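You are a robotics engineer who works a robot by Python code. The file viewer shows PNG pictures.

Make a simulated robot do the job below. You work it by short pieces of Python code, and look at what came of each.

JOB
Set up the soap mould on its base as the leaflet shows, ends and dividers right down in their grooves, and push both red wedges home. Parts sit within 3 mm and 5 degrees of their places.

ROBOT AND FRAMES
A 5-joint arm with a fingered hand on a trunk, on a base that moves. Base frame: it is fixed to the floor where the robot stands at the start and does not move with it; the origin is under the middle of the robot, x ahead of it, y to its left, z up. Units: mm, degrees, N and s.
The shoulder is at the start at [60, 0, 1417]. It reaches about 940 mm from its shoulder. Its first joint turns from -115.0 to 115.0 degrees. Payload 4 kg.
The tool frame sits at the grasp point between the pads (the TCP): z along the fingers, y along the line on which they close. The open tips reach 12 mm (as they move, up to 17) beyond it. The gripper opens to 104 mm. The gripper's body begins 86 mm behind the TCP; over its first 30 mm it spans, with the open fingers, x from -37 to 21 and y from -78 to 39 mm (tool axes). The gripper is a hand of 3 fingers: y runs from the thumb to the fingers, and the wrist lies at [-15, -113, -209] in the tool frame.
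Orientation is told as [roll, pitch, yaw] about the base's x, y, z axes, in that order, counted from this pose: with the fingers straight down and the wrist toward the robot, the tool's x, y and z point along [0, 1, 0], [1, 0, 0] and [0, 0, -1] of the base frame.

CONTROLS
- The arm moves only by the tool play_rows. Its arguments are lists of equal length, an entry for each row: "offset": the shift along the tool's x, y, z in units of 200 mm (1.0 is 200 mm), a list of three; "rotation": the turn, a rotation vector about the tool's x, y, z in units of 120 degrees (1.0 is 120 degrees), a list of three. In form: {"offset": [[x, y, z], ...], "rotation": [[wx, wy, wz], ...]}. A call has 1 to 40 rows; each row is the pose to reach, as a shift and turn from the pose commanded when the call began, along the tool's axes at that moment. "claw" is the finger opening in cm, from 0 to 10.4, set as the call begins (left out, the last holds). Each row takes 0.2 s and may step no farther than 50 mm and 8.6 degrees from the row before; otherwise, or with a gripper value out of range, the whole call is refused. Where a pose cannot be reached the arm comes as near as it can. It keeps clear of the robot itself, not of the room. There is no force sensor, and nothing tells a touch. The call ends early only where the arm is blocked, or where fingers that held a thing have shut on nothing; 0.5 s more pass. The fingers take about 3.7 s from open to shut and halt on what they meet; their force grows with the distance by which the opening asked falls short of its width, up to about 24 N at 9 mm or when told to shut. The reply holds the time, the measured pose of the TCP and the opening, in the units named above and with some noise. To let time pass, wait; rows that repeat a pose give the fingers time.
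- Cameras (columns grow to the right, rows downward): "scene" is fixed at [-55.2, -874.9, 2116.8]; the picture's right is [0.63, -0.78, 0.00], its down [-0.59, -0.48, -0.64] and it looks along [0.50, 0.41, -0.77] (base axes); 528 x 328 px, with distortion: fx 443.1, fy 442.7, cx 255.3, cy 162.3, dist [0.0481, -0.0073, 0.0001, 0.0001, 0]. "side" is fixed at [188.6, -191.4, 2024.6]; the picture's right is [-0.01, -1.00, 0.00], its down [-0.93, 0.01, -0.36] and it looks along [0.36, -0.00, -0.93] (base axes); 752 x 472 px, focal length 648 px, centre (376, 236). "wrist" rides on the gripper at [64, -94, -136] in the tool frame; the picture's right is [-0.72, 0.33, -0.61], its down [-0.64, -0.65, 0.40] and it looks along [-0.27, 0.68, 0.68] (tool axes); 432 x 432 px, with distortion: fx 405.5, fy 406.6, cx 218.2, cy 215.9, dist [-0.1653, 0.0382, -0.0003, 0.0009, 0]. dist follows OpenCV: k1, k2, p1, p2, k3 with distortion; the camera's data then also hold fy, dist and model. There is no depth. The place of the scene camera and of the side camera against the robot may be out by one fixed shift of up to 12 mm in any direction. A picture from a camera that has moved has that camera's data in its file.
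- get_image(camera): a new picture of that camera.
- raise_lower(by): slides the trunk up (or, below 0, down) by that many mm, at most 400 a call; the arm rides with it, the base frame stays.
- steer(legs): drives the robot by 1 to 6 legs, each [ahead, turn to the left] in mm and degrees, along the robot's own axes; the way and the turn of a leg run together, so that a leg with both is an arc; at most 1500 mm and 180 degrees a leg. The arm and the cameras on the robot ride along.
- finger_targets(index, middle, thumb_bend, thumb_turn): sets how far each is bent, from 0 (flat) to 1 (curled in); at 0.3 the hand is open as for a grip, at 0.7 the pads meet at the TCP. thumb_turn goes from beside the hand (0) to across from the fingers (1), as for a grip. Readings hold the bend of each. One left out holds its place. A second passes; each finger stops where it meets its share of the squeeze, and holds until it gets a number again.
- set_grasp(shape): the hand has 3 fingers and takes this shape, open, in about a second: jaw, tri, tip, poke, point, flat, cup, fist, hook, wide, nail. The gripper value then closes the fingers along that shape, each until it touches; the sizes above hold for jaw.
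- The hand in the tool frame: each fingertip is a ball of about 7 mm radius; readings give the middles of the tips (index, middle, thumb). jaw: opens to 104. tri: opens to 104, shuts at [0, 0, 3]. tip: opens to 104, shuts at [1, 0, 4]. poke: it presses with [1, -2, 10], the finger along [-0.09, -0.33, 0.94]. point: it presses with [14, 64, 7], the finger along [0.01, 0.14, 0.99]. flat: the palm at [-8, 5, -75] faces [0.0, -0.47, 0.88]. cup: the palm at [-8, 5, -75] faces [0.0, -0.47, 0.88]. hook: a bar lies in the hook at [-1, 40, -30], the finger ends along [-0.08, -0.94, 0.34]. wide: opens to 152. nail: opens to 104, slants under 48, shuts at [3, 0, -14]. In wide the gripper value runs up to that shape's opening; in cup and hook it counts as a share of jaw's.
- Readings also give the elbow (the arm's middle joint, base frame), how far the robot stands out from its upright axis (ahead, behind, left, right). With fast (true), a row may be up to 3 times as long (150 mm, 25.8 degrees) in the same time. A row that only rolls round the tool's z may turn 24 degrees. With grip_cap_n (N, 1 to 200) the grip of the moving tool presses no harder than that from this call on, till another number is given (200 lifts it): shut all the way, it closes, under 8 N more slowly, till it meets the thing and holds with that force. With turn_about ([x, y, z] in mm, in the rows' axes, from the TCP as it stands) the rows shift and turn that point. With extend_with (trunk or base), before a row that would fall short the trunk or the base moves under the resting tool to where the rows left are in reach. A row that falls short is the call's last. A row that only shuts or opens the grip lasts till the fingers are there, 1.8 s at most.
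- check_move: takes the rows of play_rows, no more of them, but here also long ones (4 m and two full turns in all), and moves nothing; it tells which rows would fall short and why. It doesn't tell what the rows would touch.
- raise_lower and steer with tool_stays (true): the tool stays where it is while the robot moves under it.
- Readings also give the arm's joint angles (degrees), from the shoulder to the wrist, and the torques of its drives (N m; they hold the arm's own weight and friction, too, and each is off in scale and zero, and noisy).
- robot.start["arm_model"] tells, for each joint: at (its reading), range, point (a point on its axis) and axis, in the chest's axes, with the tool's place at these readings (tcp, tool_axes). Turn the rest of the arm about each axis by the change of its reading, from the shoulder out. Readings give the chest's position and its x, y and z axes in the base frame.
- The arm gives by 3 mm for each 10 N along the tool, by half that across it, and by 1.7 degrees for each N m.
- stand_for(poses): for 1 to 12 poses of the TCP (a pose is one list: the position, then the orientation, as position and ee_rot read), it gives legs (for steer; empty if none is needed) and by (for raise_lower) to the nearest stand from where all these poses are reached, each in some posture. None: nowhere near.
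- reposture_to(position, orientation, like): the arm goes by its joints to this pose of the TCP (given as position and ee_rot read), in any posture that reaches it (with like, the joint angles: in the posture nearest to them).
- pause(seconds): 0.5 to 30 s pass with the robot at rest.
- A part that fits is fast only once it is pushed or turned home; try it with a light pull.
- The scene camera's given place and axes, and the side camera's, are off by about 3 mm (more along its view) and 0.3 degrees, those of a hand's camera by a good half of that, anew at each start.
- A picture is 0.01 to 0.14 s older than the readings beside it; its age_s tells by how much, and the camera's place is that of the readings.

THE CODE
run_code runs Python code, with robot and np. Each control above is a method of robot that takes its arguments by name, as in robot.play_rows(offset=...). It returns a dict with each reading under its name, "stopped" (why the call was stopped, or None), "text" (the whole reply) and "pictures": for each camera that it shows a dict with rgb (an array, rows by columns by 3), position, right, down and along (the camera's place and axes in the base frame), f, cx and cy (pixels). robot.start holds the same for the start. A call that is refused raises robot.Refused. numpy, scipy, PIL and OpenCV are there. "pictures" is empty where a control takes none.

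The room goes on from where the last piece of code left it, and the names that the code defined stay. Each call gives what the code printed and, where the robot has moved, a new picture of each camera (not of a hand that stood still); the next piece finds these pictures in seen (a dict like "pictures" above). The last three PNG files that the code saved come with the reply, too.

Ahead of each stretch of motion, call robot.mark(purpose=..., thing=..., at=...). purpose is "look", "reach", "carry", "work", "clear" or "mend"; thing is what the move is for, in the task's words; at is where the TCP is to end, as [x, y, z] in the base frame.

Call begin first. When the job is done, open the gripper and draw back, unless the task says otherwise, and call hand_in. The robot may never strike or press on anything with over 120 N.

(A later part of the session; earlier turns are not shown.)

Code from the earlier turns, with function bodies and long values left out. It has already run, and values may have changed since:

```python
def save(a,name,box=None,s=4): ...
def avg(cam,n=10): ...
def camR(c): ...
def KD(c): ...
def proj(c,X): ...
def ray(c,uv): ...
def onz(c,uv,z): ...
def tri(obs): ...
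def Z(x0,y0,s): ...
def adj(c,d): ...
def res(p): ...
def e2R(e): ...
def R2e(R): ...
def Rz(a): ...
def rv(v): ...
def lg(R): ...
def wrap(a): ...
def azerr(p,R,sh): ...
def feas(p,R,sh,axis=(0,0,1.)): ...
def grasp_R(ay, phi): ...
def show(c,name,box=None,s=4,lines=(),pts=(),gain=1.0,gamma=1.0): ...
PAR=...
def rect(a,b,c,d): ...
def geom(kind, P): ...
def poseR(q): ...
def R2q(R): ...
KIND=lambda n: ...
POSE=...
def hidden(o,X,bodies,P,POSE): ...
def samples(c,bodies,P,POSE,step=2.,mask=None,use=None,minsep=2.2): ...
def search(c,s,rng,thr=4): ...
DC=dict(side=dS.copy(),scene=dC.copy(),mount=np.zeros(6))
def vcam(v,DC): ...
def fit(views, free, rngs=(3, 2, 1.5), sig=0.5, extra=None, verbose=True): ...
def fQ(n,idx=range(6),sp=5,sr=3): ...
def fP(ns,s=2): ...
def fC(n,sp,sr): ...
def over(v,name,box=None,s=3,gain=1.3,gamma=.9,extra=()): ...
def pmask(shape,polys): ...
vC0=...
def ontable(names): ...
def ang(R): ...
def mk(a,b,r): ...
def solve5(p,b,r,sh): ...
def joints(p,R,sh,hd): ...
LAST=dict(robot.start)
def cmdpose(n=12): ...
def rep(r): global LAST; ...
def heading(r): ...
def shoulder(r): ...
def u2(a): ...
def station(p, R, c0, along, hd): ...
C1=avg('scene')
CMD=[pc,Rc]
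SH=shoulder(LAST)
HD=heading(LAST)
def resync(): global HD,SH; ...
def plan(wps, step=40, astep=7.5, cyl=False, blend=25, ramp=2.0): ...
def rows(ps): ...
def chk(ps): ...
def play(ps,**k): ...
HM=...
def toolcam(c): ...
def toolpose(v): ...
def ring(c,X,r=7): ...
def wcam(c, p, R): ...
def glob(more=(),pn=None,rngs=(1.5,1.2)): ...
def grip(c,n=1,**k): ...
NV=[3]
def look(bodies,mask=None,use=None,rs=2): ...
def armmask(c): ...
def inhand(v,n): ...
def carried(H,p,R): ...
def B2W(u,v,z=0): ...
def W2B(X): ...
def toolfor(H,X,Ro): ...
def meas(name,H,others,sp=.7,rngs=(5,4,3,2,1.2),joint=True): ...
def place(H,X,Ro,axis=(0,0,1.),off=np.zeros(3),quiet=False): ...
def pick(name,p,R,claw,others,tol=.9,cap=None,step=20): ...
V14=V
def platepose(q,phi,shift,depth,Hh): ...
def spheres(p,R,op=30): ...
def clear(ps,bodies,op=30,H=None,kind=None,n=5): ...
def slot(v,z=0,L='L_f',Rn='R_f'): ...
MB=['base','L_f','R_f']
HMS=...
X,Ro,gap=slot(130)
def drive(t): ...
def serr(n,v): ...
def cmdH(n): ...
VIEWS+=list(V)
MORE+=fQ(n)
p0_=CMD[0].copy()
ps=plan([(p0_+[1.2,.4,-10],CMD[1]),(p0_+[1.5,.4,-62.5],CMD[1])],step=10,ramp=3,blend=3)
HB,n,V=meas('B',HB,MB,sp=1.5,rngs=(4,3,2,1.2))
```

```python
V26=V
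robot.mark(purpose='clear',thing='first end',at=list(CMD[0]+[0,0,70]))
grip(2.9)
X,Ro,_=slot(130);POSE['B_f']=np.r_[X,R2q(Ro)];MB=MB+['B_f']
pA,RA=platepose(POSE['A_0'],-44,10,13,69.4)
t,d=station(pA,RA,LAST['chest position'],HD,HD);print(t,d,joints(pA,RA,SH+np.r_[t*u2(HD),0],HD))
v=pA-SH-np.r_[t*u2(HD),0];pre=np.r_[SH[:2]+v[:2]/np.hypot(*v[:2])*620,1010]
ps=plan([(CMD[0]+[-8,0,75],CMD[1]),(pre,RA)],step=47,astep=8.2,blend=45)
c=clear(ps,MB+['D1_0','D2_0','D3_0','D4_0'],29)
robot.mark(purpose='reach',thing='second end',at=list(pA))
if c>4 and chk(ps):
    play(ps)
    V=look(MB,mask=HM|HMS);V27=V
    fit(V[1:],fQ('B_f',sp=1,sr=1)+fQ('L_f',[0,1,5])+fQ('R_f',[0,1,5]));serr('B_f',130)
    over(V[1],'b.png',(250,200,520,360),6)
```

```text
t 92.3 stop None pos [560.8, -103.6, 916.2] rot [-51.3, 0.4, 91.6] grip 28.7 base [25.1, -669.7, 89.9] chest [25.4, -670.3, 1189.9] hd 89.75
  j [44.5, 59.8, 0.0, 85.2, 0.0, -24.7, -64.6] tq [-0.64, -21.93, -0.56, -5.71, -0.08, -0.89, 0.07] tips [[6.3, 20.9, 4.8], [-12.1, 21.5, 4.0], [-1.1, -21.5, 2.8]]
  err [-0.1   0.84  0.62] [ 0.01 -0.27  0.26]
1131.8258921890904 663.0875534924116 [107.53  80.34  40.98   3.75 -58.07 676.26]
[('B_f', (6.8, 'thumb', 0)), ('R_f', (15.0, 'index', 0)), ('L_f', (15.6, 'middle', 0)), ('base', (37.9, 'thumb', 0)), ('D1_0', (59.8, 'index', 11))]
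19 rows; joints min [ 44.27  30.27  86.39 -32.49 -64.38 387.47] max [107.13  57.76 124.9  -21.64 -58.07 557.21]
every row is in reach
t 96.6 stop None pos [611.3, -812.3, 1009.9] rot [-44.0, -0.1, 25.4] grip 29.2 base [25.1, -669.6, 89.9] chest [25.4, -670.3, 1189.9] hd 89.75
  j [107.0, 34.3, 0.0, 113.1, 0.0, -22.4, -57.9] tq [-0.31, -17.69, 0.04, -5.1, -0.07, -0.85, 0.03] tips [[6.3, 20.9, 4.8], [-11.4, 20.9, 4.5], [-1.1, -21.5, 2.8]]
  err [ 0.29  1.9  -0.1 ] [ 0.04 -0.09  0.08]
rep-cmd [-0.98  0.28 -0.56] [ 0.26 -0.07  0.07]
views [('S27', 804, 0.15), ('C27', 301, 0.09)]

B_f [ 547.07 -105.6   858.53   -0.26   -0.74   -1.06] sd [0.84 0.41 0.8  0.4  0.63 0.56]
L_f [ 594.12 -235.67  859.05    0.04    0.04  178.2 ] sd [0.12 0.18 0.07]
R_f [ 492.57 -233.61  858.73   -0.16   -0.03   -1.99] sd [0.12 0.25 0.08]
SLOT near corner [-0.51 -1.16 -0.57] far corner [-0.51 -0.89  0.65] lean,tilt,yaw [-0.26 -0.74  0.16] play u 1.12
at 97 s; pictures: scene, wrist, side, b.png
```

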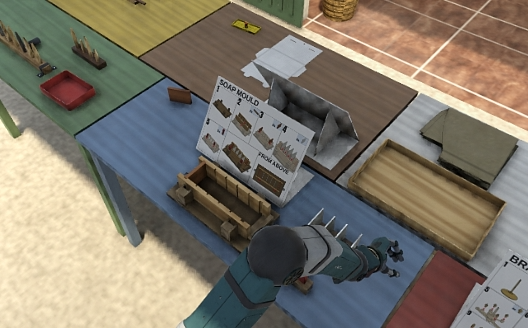

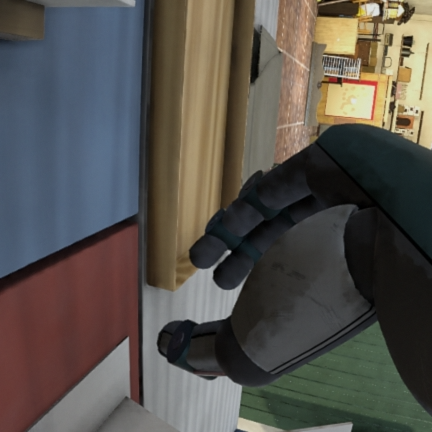

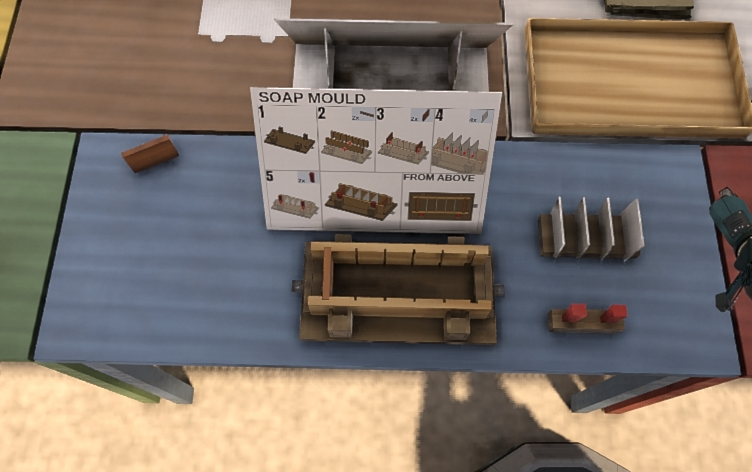

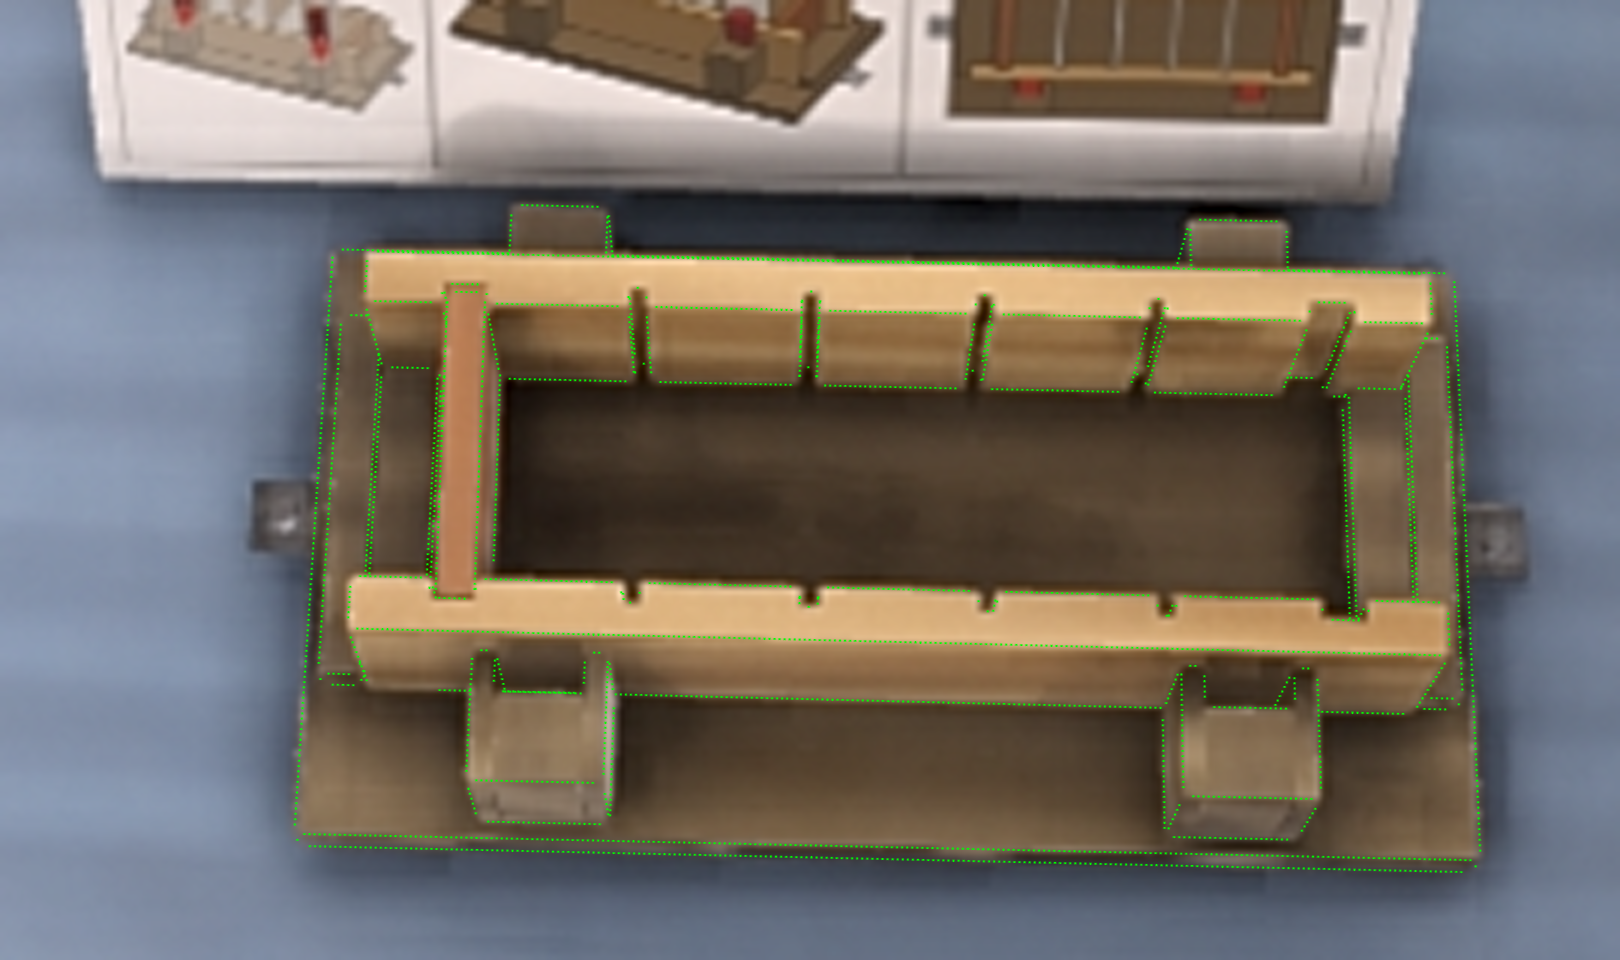

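```python
drive(t)
RA2,dl=feas(pA,RA,SH,axis=RA[:,1]);print(dl,joints(pA,RA2,SH,HD))
ps=plan([(pA+[-3,0,42],RA2)],step=40,ramp=3)
c=clear(ps,['A_0'],34)
if c>4 and abs(dl)<3 and joints(pA,RA2,SH,HD)[5]<692 and chk(ps):
    play(ps,claw=3.6)
    V=look(MB+['A_0'],mask=HM|HMS)
    fit(V,fC(V[0]['id'],.7,.1)+fQ('A_0',[0,1,5],1,1));p,R=toolpose(V[0]);print(p-CMD[0],lg(R@CMD[1].T))
    over(V[0],'a.png')
```

```text
t 102.3 stop None pos [622.6, 326.5, 1010.4] rot [-44.1, -0.1, 24.2] grip 29.2 base [41.4, 480.1, 88.5] chest [40.5, 482.9, 1190.9] hd 88.62
  j [107.0, 34.3, 0.0, 113.1, 0.0, -22.5, -58.0] tq [-0.05, -17.19, -0.23, -5.58, -0.06, -0.8, 0.1] tips [[6.3, 20.9, 4.8], [-11.4, 20.9, 4.5], [-1.1, -21.5, 2.8]]
cmd [ 623.38  326.16 1010.23] [-18.36  34.94 -57.99] azerr -0.08
-3.163286304880069 [107.92  78.38  46.39  -1.88 -60.84 667.36]
[('A_0', (18.9, 'index', 7)), ('table', (84.0, 'index', 8)), ('leaflet', (215.3, 'thumb', 8)), ('wedges', (818.3, 'thumb', 8))]
at 102 s; pictures: scene, wrist, side
```

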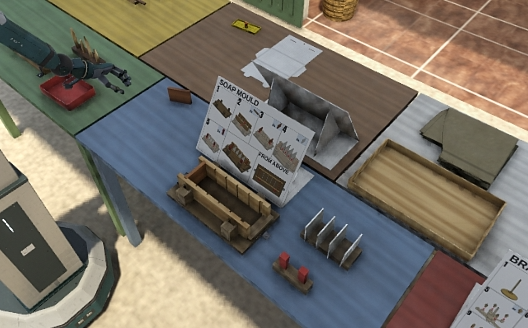

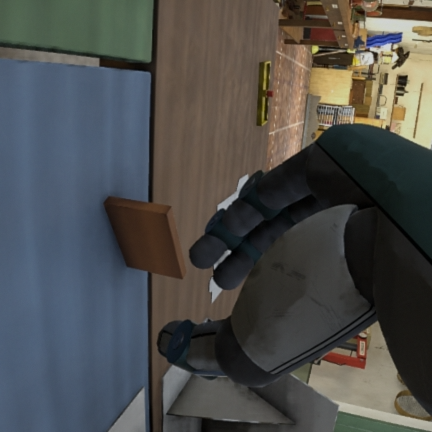

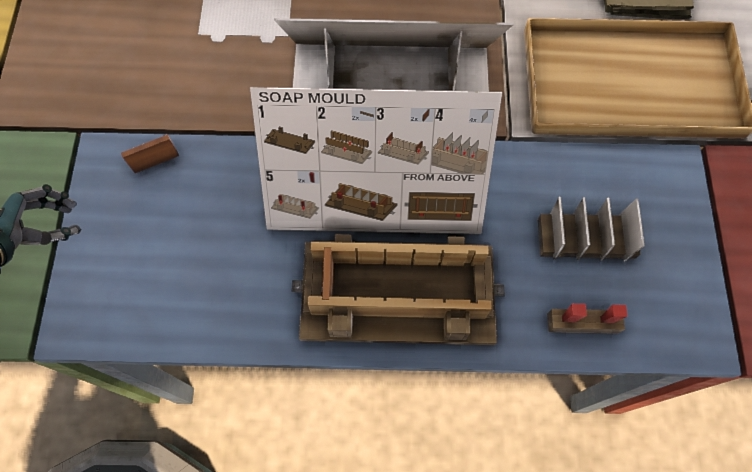

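```python
if chk(ps):
    play(ps,claw=3.6)
    V=look(MB+['A_0'],mask=HM|HMS)
    fit(V,fC(V[0]['id'],.7,.1)+fQ('A_0',[0,1,5],.5,.5));p,R=toolpose(V[0]);print(p-CMD[0],lg(R@CMD[1].T))
    pA,RA=platepose(POSE['A_0'],-47,11,13,69.4)
    RA,dl=feas(pA,RA,SH,axis=RA[:,1]);print(dl)
    HA,V=pick('A_0',pA,RA,2.8,[],tol=.9,step=13)
```

```text
9 rows; joints min [107.09  35.77  51.75 -22.03 -60.84 454.31] max [107.99  72.1  111.12  -0.97 -58.11 657.06]
every row is in reach
t 104.6 stop None pos [818.7, 242.6, 941.8] rot [-46.9, -0.1, 24.8] grip 35.3 base [41.4, 479.8, 88.6] chest [40.9, 481.0, 1191.4] hd 88.65
  j [108.1, 72.3, 0.0, 51.1, 0.0, -0.4, -60.6] tq [-1.21, -25.41, 0.07, -7.0, -0.15, -0.9, 0.11] tips [[5.8, 25.6, 4.1], [-11.6, 24.7, 4.2], [-1.1, -26.1, 2.4]]
  err [ 0.64 -2.65  2.2 ] [ 0.28  0.02 -0.05]
rep-cmd [ 1.42 -1.98 -0.09] [ 0.46  0.13 -0.09]
views [('W28', 340, 0.19), ('S28', 845, 0.15), ('C28', 356, 0.09)]

W28 [-0.08 -1.84  0.77 -0.05 -0.02 -0.1 ] sd [0.45 0.41 0.35 0.08 0.08 0.09]
A_0 [816.52 254.64 841.2    0.     0.   -65.17] sd [0.29 0.33 0.19]
[ 0.36 -3.06  0.31] [ 0.18  0.05 -0.15]
0.0026586577213676744
7 rows; joints min [107.94  72.48  45.89  -1.48 -60.83 657.69] max [107.99  78.58  51.45  -1.03 -60.7  668.24]
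every row is in reach
t 106.3 stop None pos [821.2, 242.9, 897.9] rot [-46.9, -0.1, 24.8] grip 27.9 base [41.4, 479.8, 88.6] chest [40.9, 480.9, 1191.4] hd 88.65
  j [108.0, 78.4, 0.0, 46.3, 0.0, -1.7, -60.6] tq [-0.55, -25.27, 0.24, -7.55, -0.07, -0.89, 0.04] tips [[6.0, 21.4, 4.2], [-11.3, 20.6, 3.4], [0.3, -21.2, 3.2]]
  err [-0.39 -1.96  0.3 ] [ 0.13 -0.05 -0.03]
rep-cmd [-0.72 -2.84 -1.01] [ 0.23 -0.04 -0.01]
views [('W29', 290, 0.15)]

W29 [ 0.22 -0.47  0.08 -0.05 -0.05 -0.11] sd [0.35 0.23 0.32 0.1  0.13 0.09]
tool-cmd [-0.26 -2.12 -0.35] [ 0.07 -0.07 -0.11]
pinch in part frame [15.   -1.23 54.  ]
at 106 s; pictures: scene, wrist, side
```

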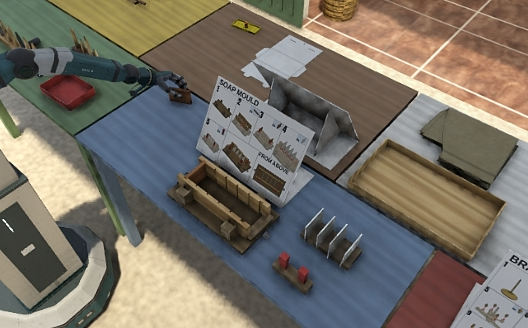

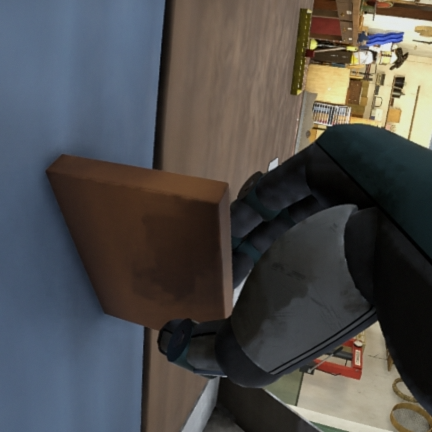

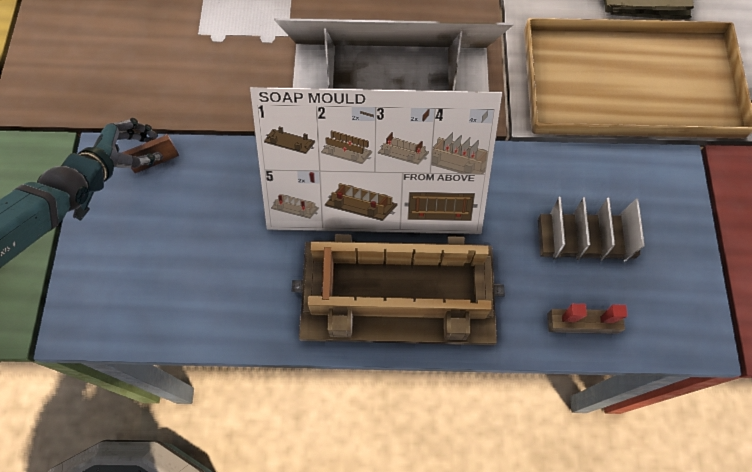

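```python
p=CMD[0]+1.2*CMD[1][:,1];a,b,r_=ang(CMD[1]);ps=[(p,solve5(p,b,r_,SH))]*3
play(ps,claw=0)
X,Ro,gap=slot(-130);print(W2B(X),R2q(Ro),gap)
pP,RP=toolfor(HA,X,Ro);robot.mark(purpose='carry',thing='second end (right grooves)',at=list(pP))
pre=np.r_[SH[:2]+565*u2(-10),1022]
ps=plan([(CMD[0]+[-5,0,70],CMD[1]),(pre,RP)],step=42,astep=5,blend=45,ramp=3)
if LAST['grip_width']<11 and chk(ps):
    play(ps)
    HA,n,V=meas('A',HA,MB)
    pP,RP=toolfor(HA,X,Ro);print(ang(RP),station(pP,RP,LAST['chest position'],89.7,90.7))
```

```text
t 107.4 stop None pos [822.6, 245.8, 897.5] rot [-46.9, -0.1, 24.9] grip 7.1 base [41.4, 479.8, 88.6] chest [40.8, 481.0, 1191.4] hd 88.65
  j [107.8, 78.4, 0.0, 46.1, 0.0, -1.5, -60.5] tq [-0.09, -25.16, -0.02, -6.82, -0.06, -0.78, 0.08] tips [[6.2, 9.2, 5.7], [-11.1, 9.3, 3.8], [-0.4, -14.6, 3.2]]
  err [-0.08  0.43 -0.1 ] [ 0.13 -0.05  0.01]
[   8.93 -129.98    0.  ] [ 0.    0.   -1.22] 98.17546642858836
12 rows; joints min [ 96.26  27.43  46.93 -30.08 -60.7  383.89] max [107.93  77.21 125.61  -0.73 -60.59 666.39]
every row is in reach
t 110.2 stop None pos [596.7, 444.6, 1020.3] rot [-47.1, 0.1, 36.7] grip 7.5 base [41.4, 479.8, 88.6] chest [40.8, 481.0, 1191.4] hd 88.65
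  j [96.2, 27.3, 0.0, 126.0, 0.0, -30.3, -60.9] tq [-0.52, -14.8, -0.16, -5.62, -0.07, -0.89, 0.09] tips [[5.9, 8.8, 4.8], [-11.1, 9.3, 3.8], [0.3, -13.2, 1.6]]
  err [-1.66 -0.17 -1.7 ] [-0.22  0.07  0.25]
rep-cmd [-1.39 -1.71 -0.54] [-0.12  0.04  0.26]
fixed cams - wrist [ 0.4   0.05 -3.34  1.82  0.25 -0.29] ages [0.025, 0.043, 0.051]
views [('W30', 305, 0.3), ('S30', 825, 0.15), ('C30', 348, 0.09)]

W30 [-0.57 -0.58 -0.63 -0.    0.06 -0.05] sd [0.46 0.54 0.61 0.1  0.09 0.1 ]
A_30 [583.69 452.3  968.73  -0.93   0.02 -53.91] sd [0.44 0.57 0.66 0.24 0.21 0.17]
in-hand change [-1.27 -6.08 -4.25] [ 0.97  0.03 -0.22] | tool-cmd [-1.24 -1.24 -1.05] [-0.07  0.08  0.09]
in base frame [ 27.94 687.77 110.24] [-0.93  0.02] yaw -52.11
(np.float64(45.490492334253254), np.float64(32.34029345642671), np.float64(-59.945431445618404)) (np.float64(-1398.5105672720897), np.float64(537.8690462506099))
at 110 s; pictures: scene, wrist, side
```

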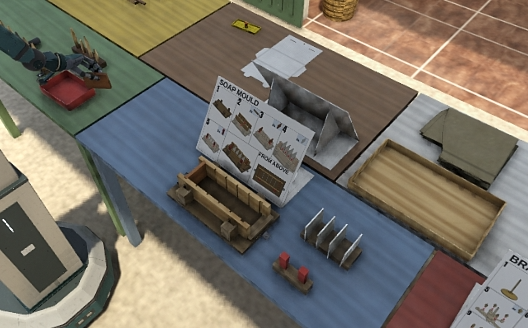

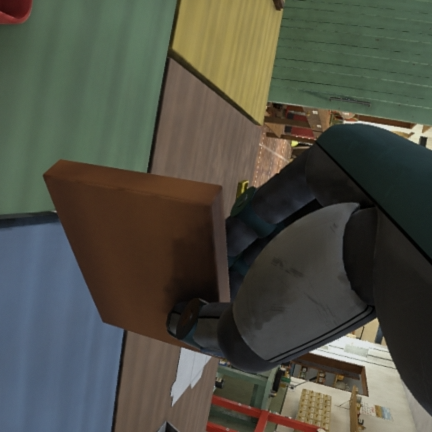

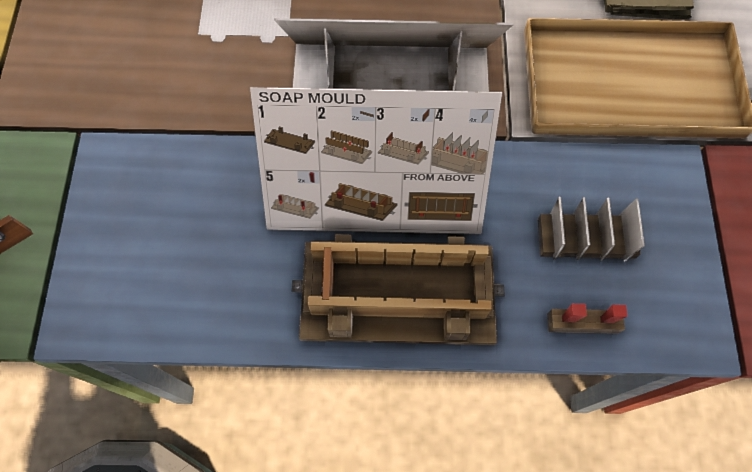

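```python
over(V[0],'a.png')
def score(v,n):
    c=vcam(v,DC);s=samples(c,v['bodies'],PAR,POSE,mask=v.get('mask'),use=[n]);N=len(s['n']);s=search(c,s,2.)
    d=abs(((s['m']-s['uv'])*s['N']).sum(1));return (np.exp(-.5*(d/.35)**2)*s['w']).sum()/max(N,1)
def multistart(w,n,q0,k=12,sp=1.2,sr=1.5):
    rg=np.random.default_rng(1);best=(-1,None);ww=dict(w,use=[n])
    hh=PAR['eH'] if KIND(n)=='end' else PAR['dH']
    for i in range(k):
        q=q0.copy()
        if i:
            q[3:]+=rg.normal(size=3)*sr;g=np.array([0,0,hh-15]);q[:3]+=poseR(q0)@g-poseR(q)@g+rg.normal(size=3)*sp
        POSE[n]=q;fit([ww],fQ(n,sp=2,sr=2),rngs=(3,2,1.5,1),verbose=False);s=score(ww,n)
        if s>best[0]: best=(s,POSE[n].copy())
    POSE[n]=best[1];print('best score %.2f'%best[0],POSE[n])
HA0=(HA[0]-np.array([-1.27,-6.08,-4.25])+[0,-2,0],HA[1])
multistart(V[0],n,carried(HA0,*toolpose(V[0])))
HA=inhand(V[0],n);print(HA[0]-HA0[0],lg(HA[1]@HA0[1].T))
over(V[0],'b.png')
pP,RP=toolfor(HA,X,Ro);print(ang(RP),station(pP,RP,LAST['chest position'],89.7,90.7))
```

```text
best score 0.69 [589.52 450.91 964.33   0.68  -1.6  -55.52]
[-1.18 -0.22  2.11] [ 0.09 -1.65  2.23]
(np.float64(47.1849875561976), np.float64(34.59732824679728), np.float64(-59.79568692826124)) (np.float64(-1428.84619595954), np.float64(561.8272975223814))
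at 110 s; pictures: a.png, b.png
```

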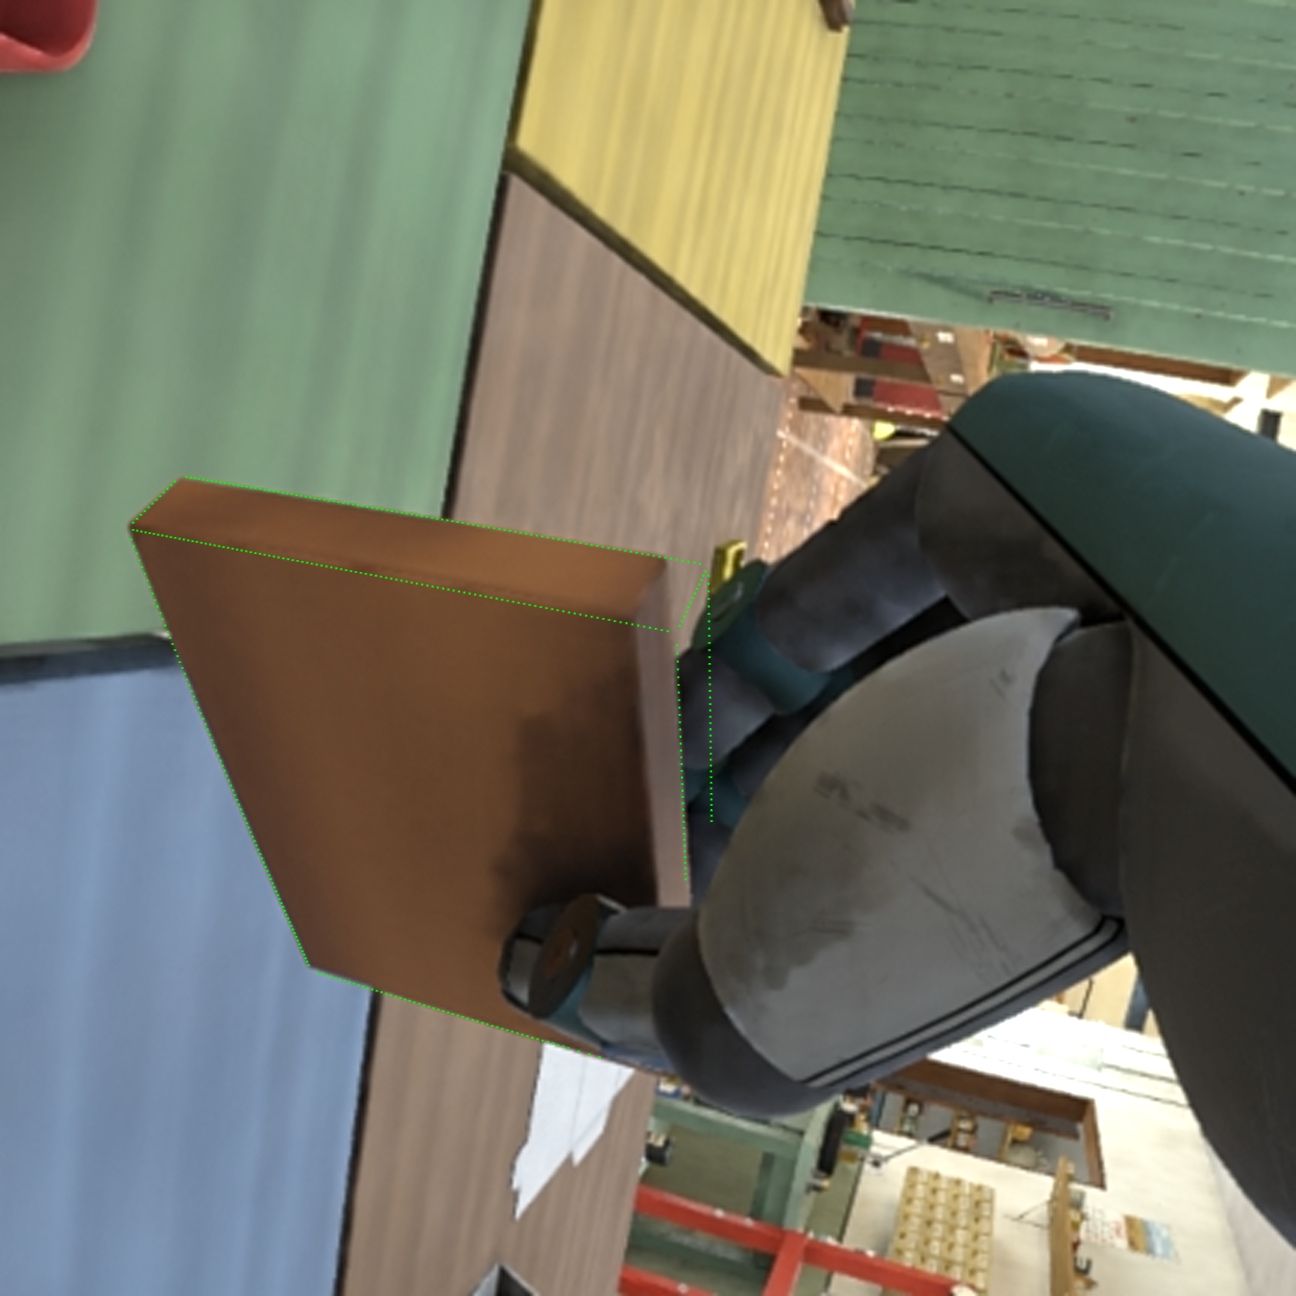

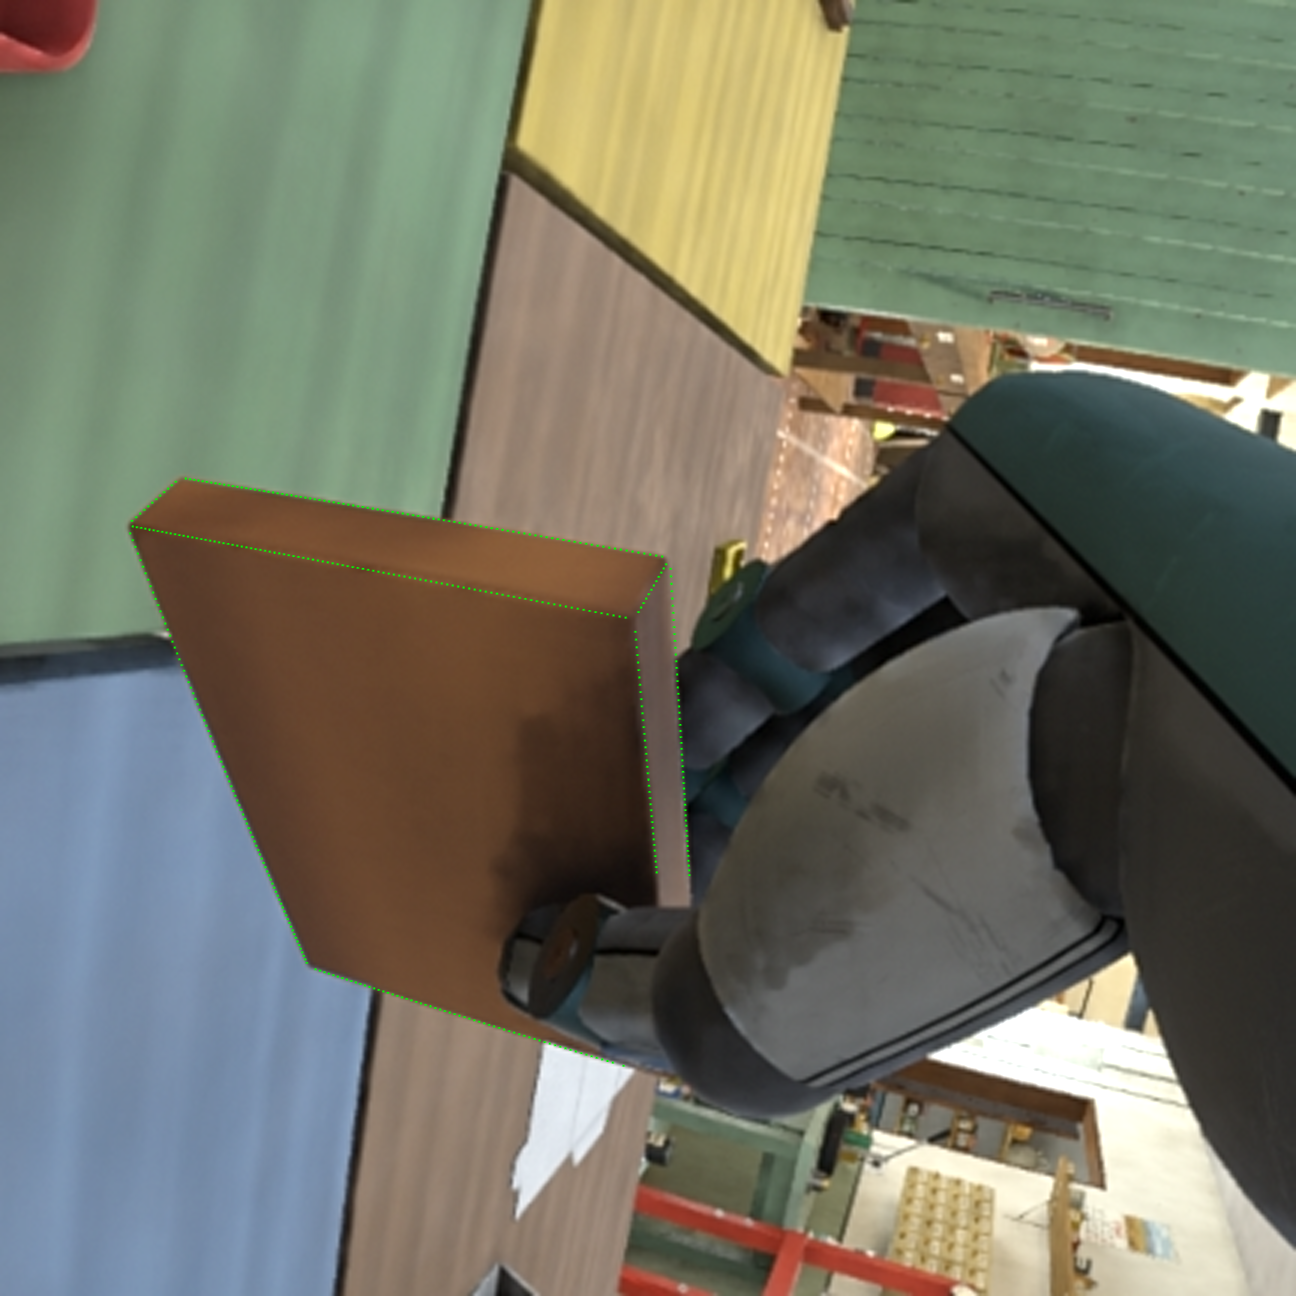

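```python
Cc=vcam(vC0,DC);show(dict(Cc,rgb=C1['rgb']),'a.png',(380,220,528,328),8)
show(vcam(V14[0],DC),'b.png',None,2)
w27=vcam(V27[0],DC)
print([onz(w27,uv,843).round() for uv in [(128,337),(27,430),(128,399),(92,430)]])
print([onz(Cc,uv,843).round() for uv in [(477,283),(452,322)]])
for z in (1050,1100,1150,1200,1250): print(z,onz(Cc,(508,249),z).round())
```

```text
[array([  814., -1016.,   843.]), array([  644., -1008.,   843.]), array([  807., -1107.,   843.]), array([  730., -1089.,   843.])]
[array([  813., -1017.,   843.]), array([  654., -1008.,   843.])]
1050 [  817. -1018.  1050.]
1100 [  776. -1012.  1100.]
1150 [  735. -1005.  1150.]
1200 [ 694. -998. 1200.]
1250 [ 653. -991. 1250.]
at 110 s; pictures: a.png, b.png
```

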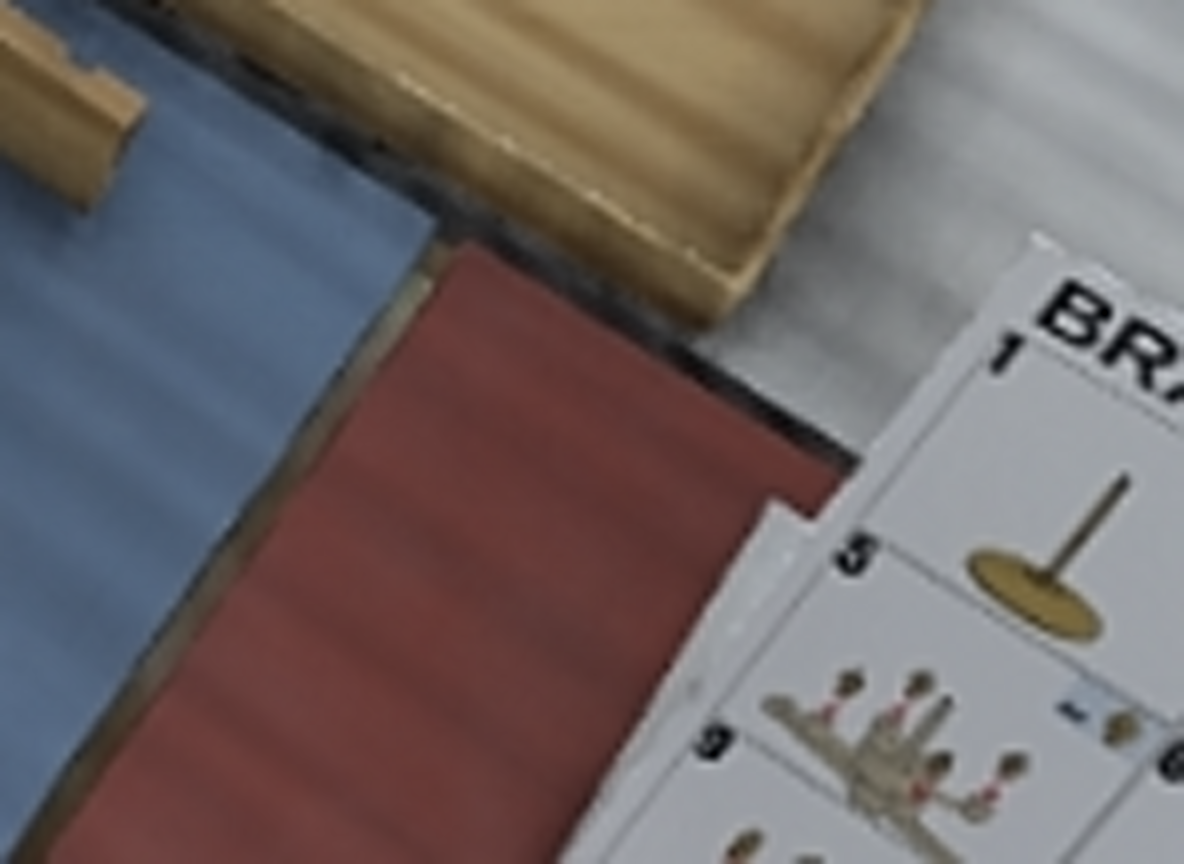

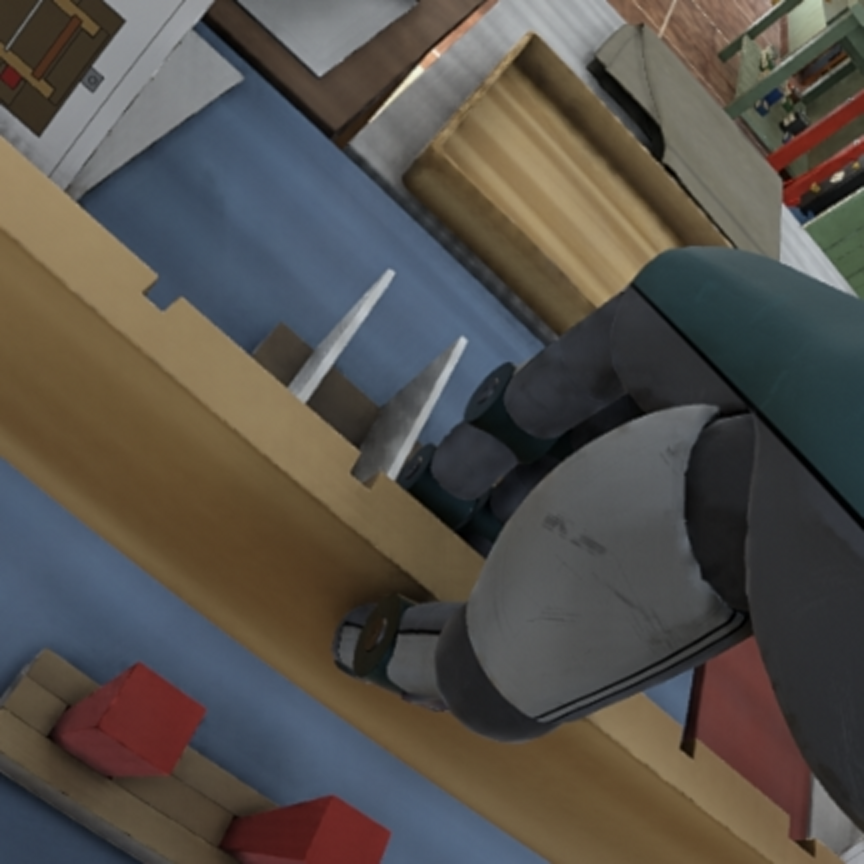

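```python
r=rep(robot.steer(legs=[[-1000,1.6]]));resync()
t,d=station(pP,RP,LAST['chest position'],HD,HD);print(t,d,'x at end',LAST['chest position'][0]+t*u2(HD)[0])
pre=pP+[0,0,92]-np.r_[t*u2(HD),0]
ps=plan([(pre,RP)],step=45,astep=7,ramp=3)
c=clear(ps,MB+['D1_0','D2_0','D3_0','D4_0'],11,HA,'end')
if c>8 and chk(ps):
    play(ps)
    HA,n,V=meas('A',HA,MB,rngs=(3,2,1.2))
    pP,RP=toolfor(HA,X,Ro);print(ang(RP),station(pP,RP,LAST['chest position'],HD,HD))
```

```text
t 115.4 stop None pos [579.0, -581.0, 1020.4] rot [-47.0, 0.1, 37.1] grip 7.1 base [23.0, -548.0, 89.0] chest [22.4, -548.5, 1190.9] hd 89.24
  j [96.2, 27.4, 0.0, 125.9, 0.0, -30.2, -60.9] tq [-0.84, -15.03, -0.16, -5.2, -0.09, -0.91, 0.05] tips [[6.8, 7.8, 4.0], [-11.1, 9.3, 3.8], [-0.2, -13.1, 3.0]]
cmd [ 578.23 -579.97 1020.72] [ -7.    33.06 -60.87] azerr 0.05
-415.4195170519191 583.7173166477558 x at end 16.916391773004264
[('L_f', (25.6, 'part', 12)), ('R_f', (25.6, 'part', 12)), ('B_f', (25.6, 'part', 12)), ('D2_0', (36.7, 'part', 1)), ('D1_0', (36.8, 'part', 2))]
18 rows; joints min [ 42.06  26.6   78.66 -31.31 -60.85 371.54] max [ 95.14  52.17 128.02  -6.23 -59.8  584.26]
every row is in reach
t 119.3 stop None pos [557.7, 54.9, 1005.6] rot [-45.2, 0.8, 90.7] grip 7.1 base [23.0, -547.6, 89.0] chest [22.7, -548.0, 1190.3] hd 89.22
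  j [42.1, 52.4, 0.0, 78.2, 0.0, -5.8, -59.8] tq [-1.02, -22.21, -0.05, -7.6, -0.07, -0.92, 0.05] tips [[6.8, 7.8, 4.0], [-11.1, 9.3, 3.8], [-0.2, -13.1, 3.0]]
  err [ 1.18  1.47 -1.18] [-0.17  0.15 -0.14]
rep-cmd [-1.09  1.97 -0.03] [-0.15  0.26 -0.12]
fixed cams - wrist [ 0.42  0.11 -0.42  0.05 -0.03  0.04] ages [0.033, 0.051, 0.059]
views [('W31', 358, 0.13), ('S31', 713, 0.14), ('C31', 346, 0.09)]

W31 [ 0.15 -0.03 -0.   -0.   -0.   -0.01] sd [0.48 0.42 0.61 0.1  0.1  0.09]
A_31 [542.49  49.41 949.81  -1.46   1.22   1.03] sd [0.46 0.37 0.64 0.21 0.15 0.14]
in-hand change [ 1.27 -2.17 -0.88] [-0.71  1.09 -2.62] | tool-cmd [-0.4   0.72 -0.46] [-0.08  0.13 -0.07]
in base frame [ -0.59 283.78  91.32] [-1.46  1.22] yaw 2.83
(np.float64(44.96883852149132), np.float64(32.842075193807666), np.float64(-59.586925907428245)) (np.float64(-373.9293289423694), np.float64(549.6161606207143))
at 119 s; pictures: scene, wrist, side
```

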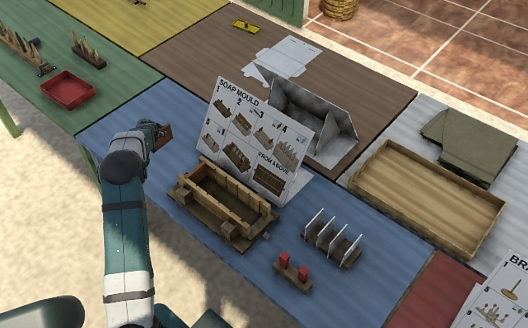

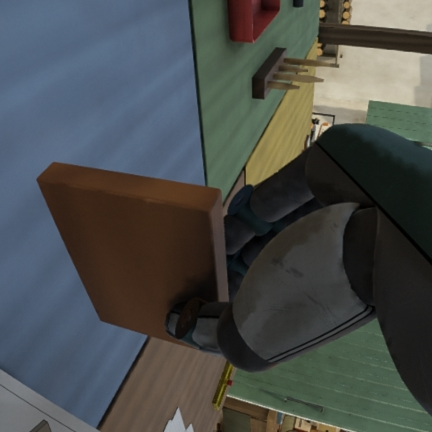

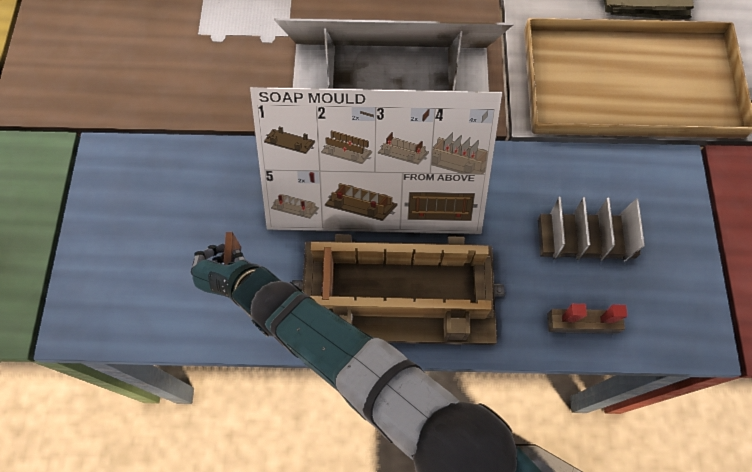

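```python
t,d=station(pP,RP,LAST['chest position'],HD+1.25,HD+2.5);print(t)
r=rep(robot.steer(legs=[[t/.995,2.5]]));resync()
HA,n,V=meas('A',HA,MB,rngs=(3,2,1.2))
pP,RP=toolfor(HA,X,Ro);print(ang(RP),station(pP,RP,LAST['chest position'],HD,HD))
for ax in [(0,0,1),(0,1,0),(1,0,0)]: place(HA,X,Ro,ax)
over(V[0],'a.png')
```

```text
-368.40146820782616
t 121.7 stop None pos [533.8, -286.5, 1004.7] rot [-45.1, 0.8, 93.1] grip 7.3 base [22.8, -911.7, 91.7] chest [23.0, -910.2, 1191.2] hd 91.56
  j [42.1, 52.4, 0.0, 78.3, 0.0, -5.9, -59.8] tq [0.6, -22.68, -0.13, -7.78, -0.09, -0.83, 0.04] tips [[6.3, 8.2, 4.6], [-10.9, 8.2, 4.0], [0.8, -13.7, 3.0]]
cmd [ 533.63 -288.02 1006.09] [ 49.48  34.76 -59.79] azerr -0.12
rep-cmd [-0.67  1.87 -2.13] [-0.04  0.17 -0.01]
fixed cams - wrist [ 0.35  0.75  0.05 -0.35  0.04 -0.8 ] ages [0.024, 0.042, 0.05]
views [('W32', 1145, 0.18), ('S32', 651, 0.15), ('C32', 178, 0.1)]

W32 [ 0.58  0.63 -0.16 -0.02 -0.05  0.07] sd [0.2  0.2  0.2  0.04 0.04 0.04]
A_32 [ 520.2  -290.51  948.53    0.59    0.8     2.54] sd [0.27 0.27 0.22 0.23 0.25 0.25]
in-hand change [-0.24  1.21 -0.24] [-0.82 -0.45  2.18] | tool-cmd [ 0.09  1.69 -1.39] [-0.04  0.04  0.07]
in base frame [-12.2  -56.67  90.04] [0.59 0.8 ] yaw 4.34
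(np.float64(45.10413678998533), np.float64(34.70071595784957), np.float64(-60.98644582188062)) (np.float64(-9.313179760670366), np.float64(551.54631224065))
residual turn -0.54
residual turn -0.93
residual turn -0.91
at 122 s; pictures: scene, wrist, side, a.png
```

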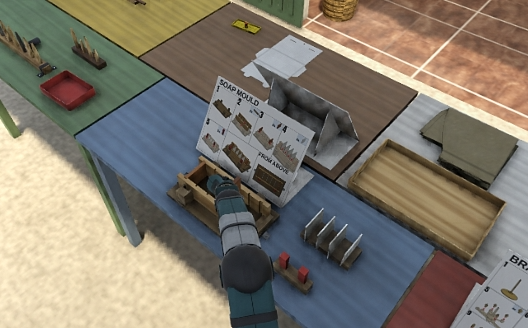

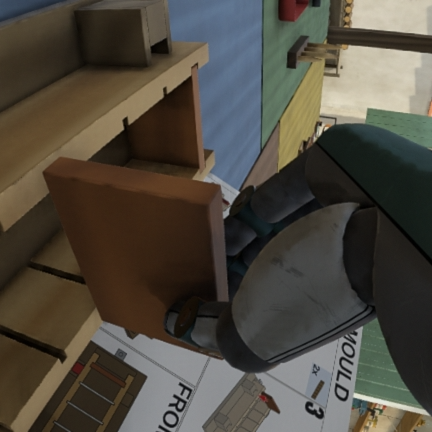

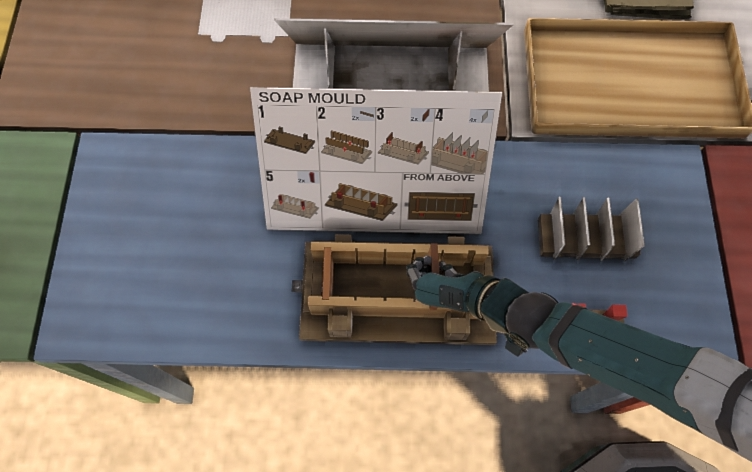

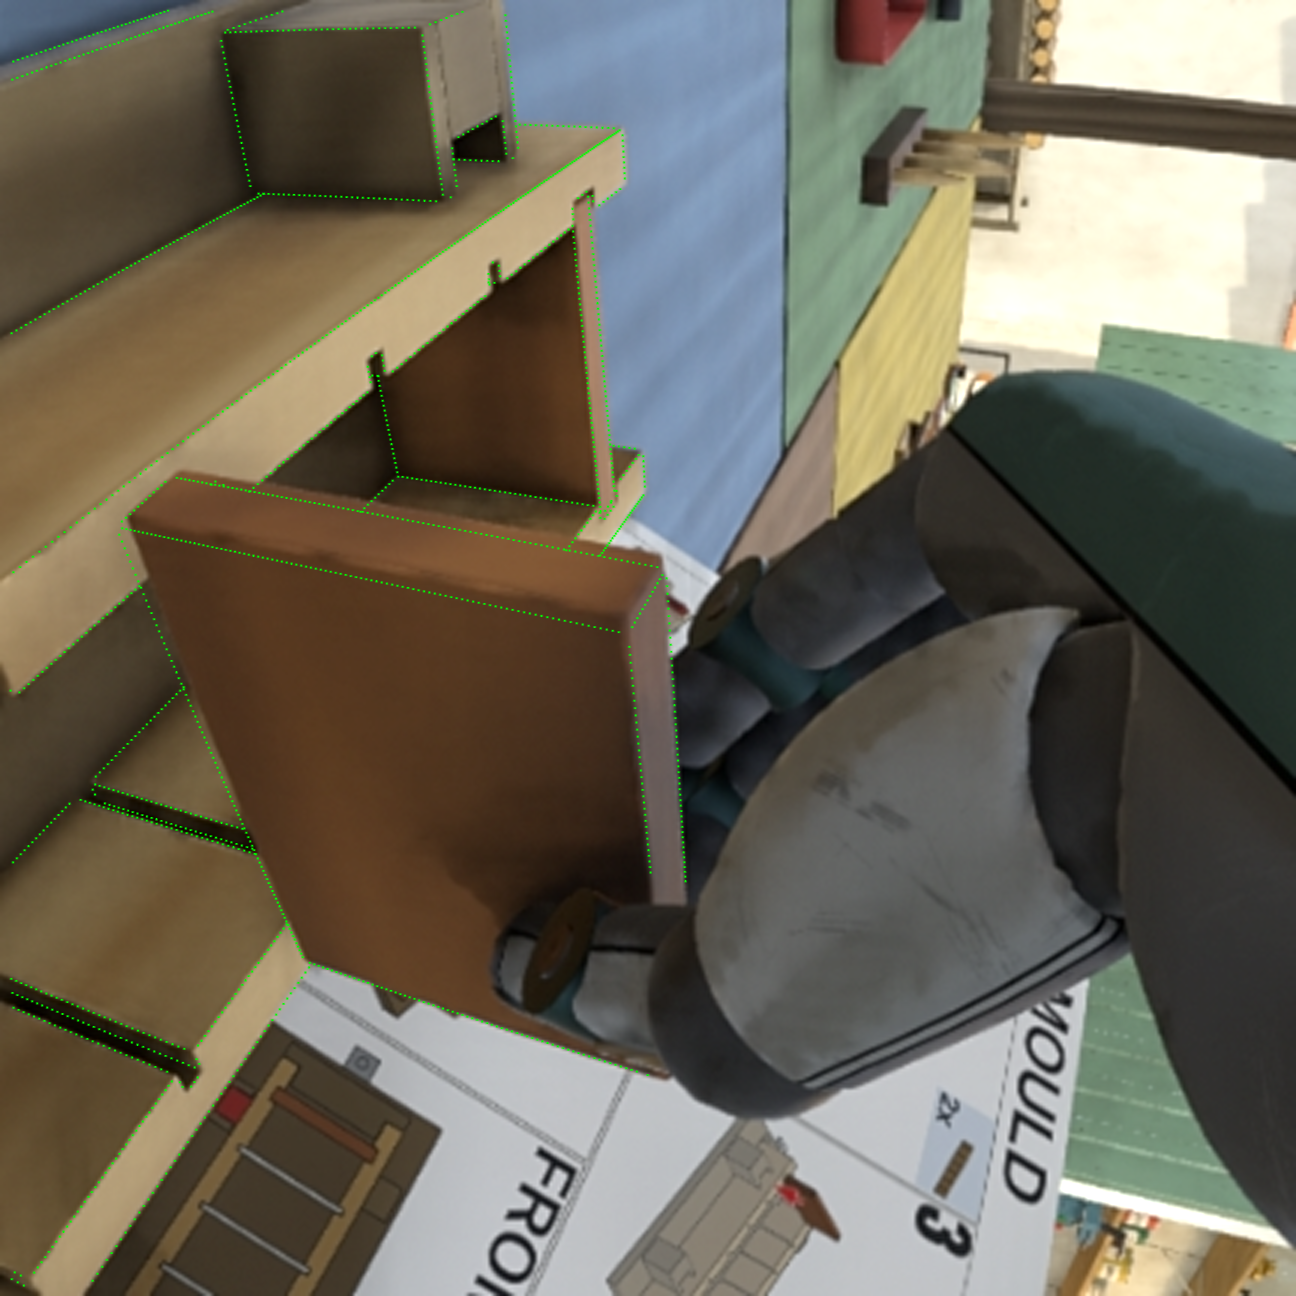

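```python
def multistart(w,n,q0,k=16,sp=1.0,sr=1.5):
    rg=np.random.default_rng(1);best=(-1,q0.copy());ww=dict(w,use=[n],bodies=[n]+[b for b in w['bodies'] if b in('L_f','R_f')])
    hh={'end':PAR['eH'],'div':PAR['dH']}.get(KIND(n),90)
    for i in range(k):
        qq=q0 if i<k*.6 else best[1];q=qq.copy()
        if i>1:
            q[3:]+=rg.normal(size=3)*sr;g=np.array([0,0,hh-15]);q[:3]+=poseR(qq)@g-poseR(q)@g+rg.normal(size=3)*sp
        POSE[n]=q;fit([ww],fQ(n,sp=2,sr=2),rngs=(5,3,2,1.5,1) if i%2 else (2,1.5,1),verbose=False);s=score(ww,n)
        if s>best[0]: best=(s,POSE[n].copy())
    POSE[n]=best[1];print('best score %.2f'%best[0]);return best[0]
def meas(name,H,others,sp=1.,k=16,joint=True):
    n=f'{name}_{NV[0]}';POSE[n]=carried(H,*CMD)
    w,s,c=look(others+[n])
    if len(samples(vcam(w,DC),w['bodies'],PAR,POSE,mask=w['mask'],use=others)['n'])>80:
        fit([dict(w,use=others)],fC(w['id'],sp,.1),rngs=(3,2,1.2),verbose=False)
    w['score']=multistart(w,n,carried(H,*toolpose(w)),k);qw=POSE[n].copy()
    fit([w,s,c] if joint else [w],fC(w['id'],sp,.1)+fQ(n),rngs=(1.,));print('joint - wrist',POSE[n]-qw)
    H2=inhand(w,n);p,R=toolpose(w)
    print('in-hand change',H2[0]-H[0],lg(H2[1]@H[1].T),'| tool-cmd',p-CMD[0],lg(R@CMD[1].T))
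    return H2,n,(w,s,c)
HA,n,V=meas('A',HA,MB)
pP,RP=toolfor(HA,X,Ro);print(ang(RP),station(pP,RP,LAST['chest position'],HD,HD))
for ax in [(0,0,1),(0,1,0),(1,0,0)]: place(HA,X,Ro,ax)
over(V[0],'a.png',s=2)
```

```text
rep-cmd [-0.67  1.87 -2.13] [-0.04  0.17 -0.01]
best score 0.57
views [('W33', 1335, 0.18), ('S33', 650, 0.15), ('C33', 178, 0.09)]

W33 [ 0.6   0.65 -0.14 -0.03 -0.04  0.07] sd [0.21 0.21 0.21 0.04 0.04 0.05]
A_33 [ 520.83 -288.87  947.93    0.86    0.32    0.89] sd [0.21 0.18 0.2  0.17 0.15 0.14]
joint - wrist [ 0.02  0.01 -0.01 -0.02  0.01  0.01]
in-hand change [-0.1   1.61  0.91] [ 0.99 -0.47  1.35] | tool-cmd [ 0.11  1.7  -1.4 ] [-0.05  0.04  0.06]
(np.float64(46.861886149481954), np.float64(35.25916772681456), np.float64(-60.77554481613174)) (np.float64(-41.810632606293545), np.float64(574.2893877428011))
residual turn -2.38
residual turn -4.08
residual turn -3.84
at 122 s; pictures: a.png
```

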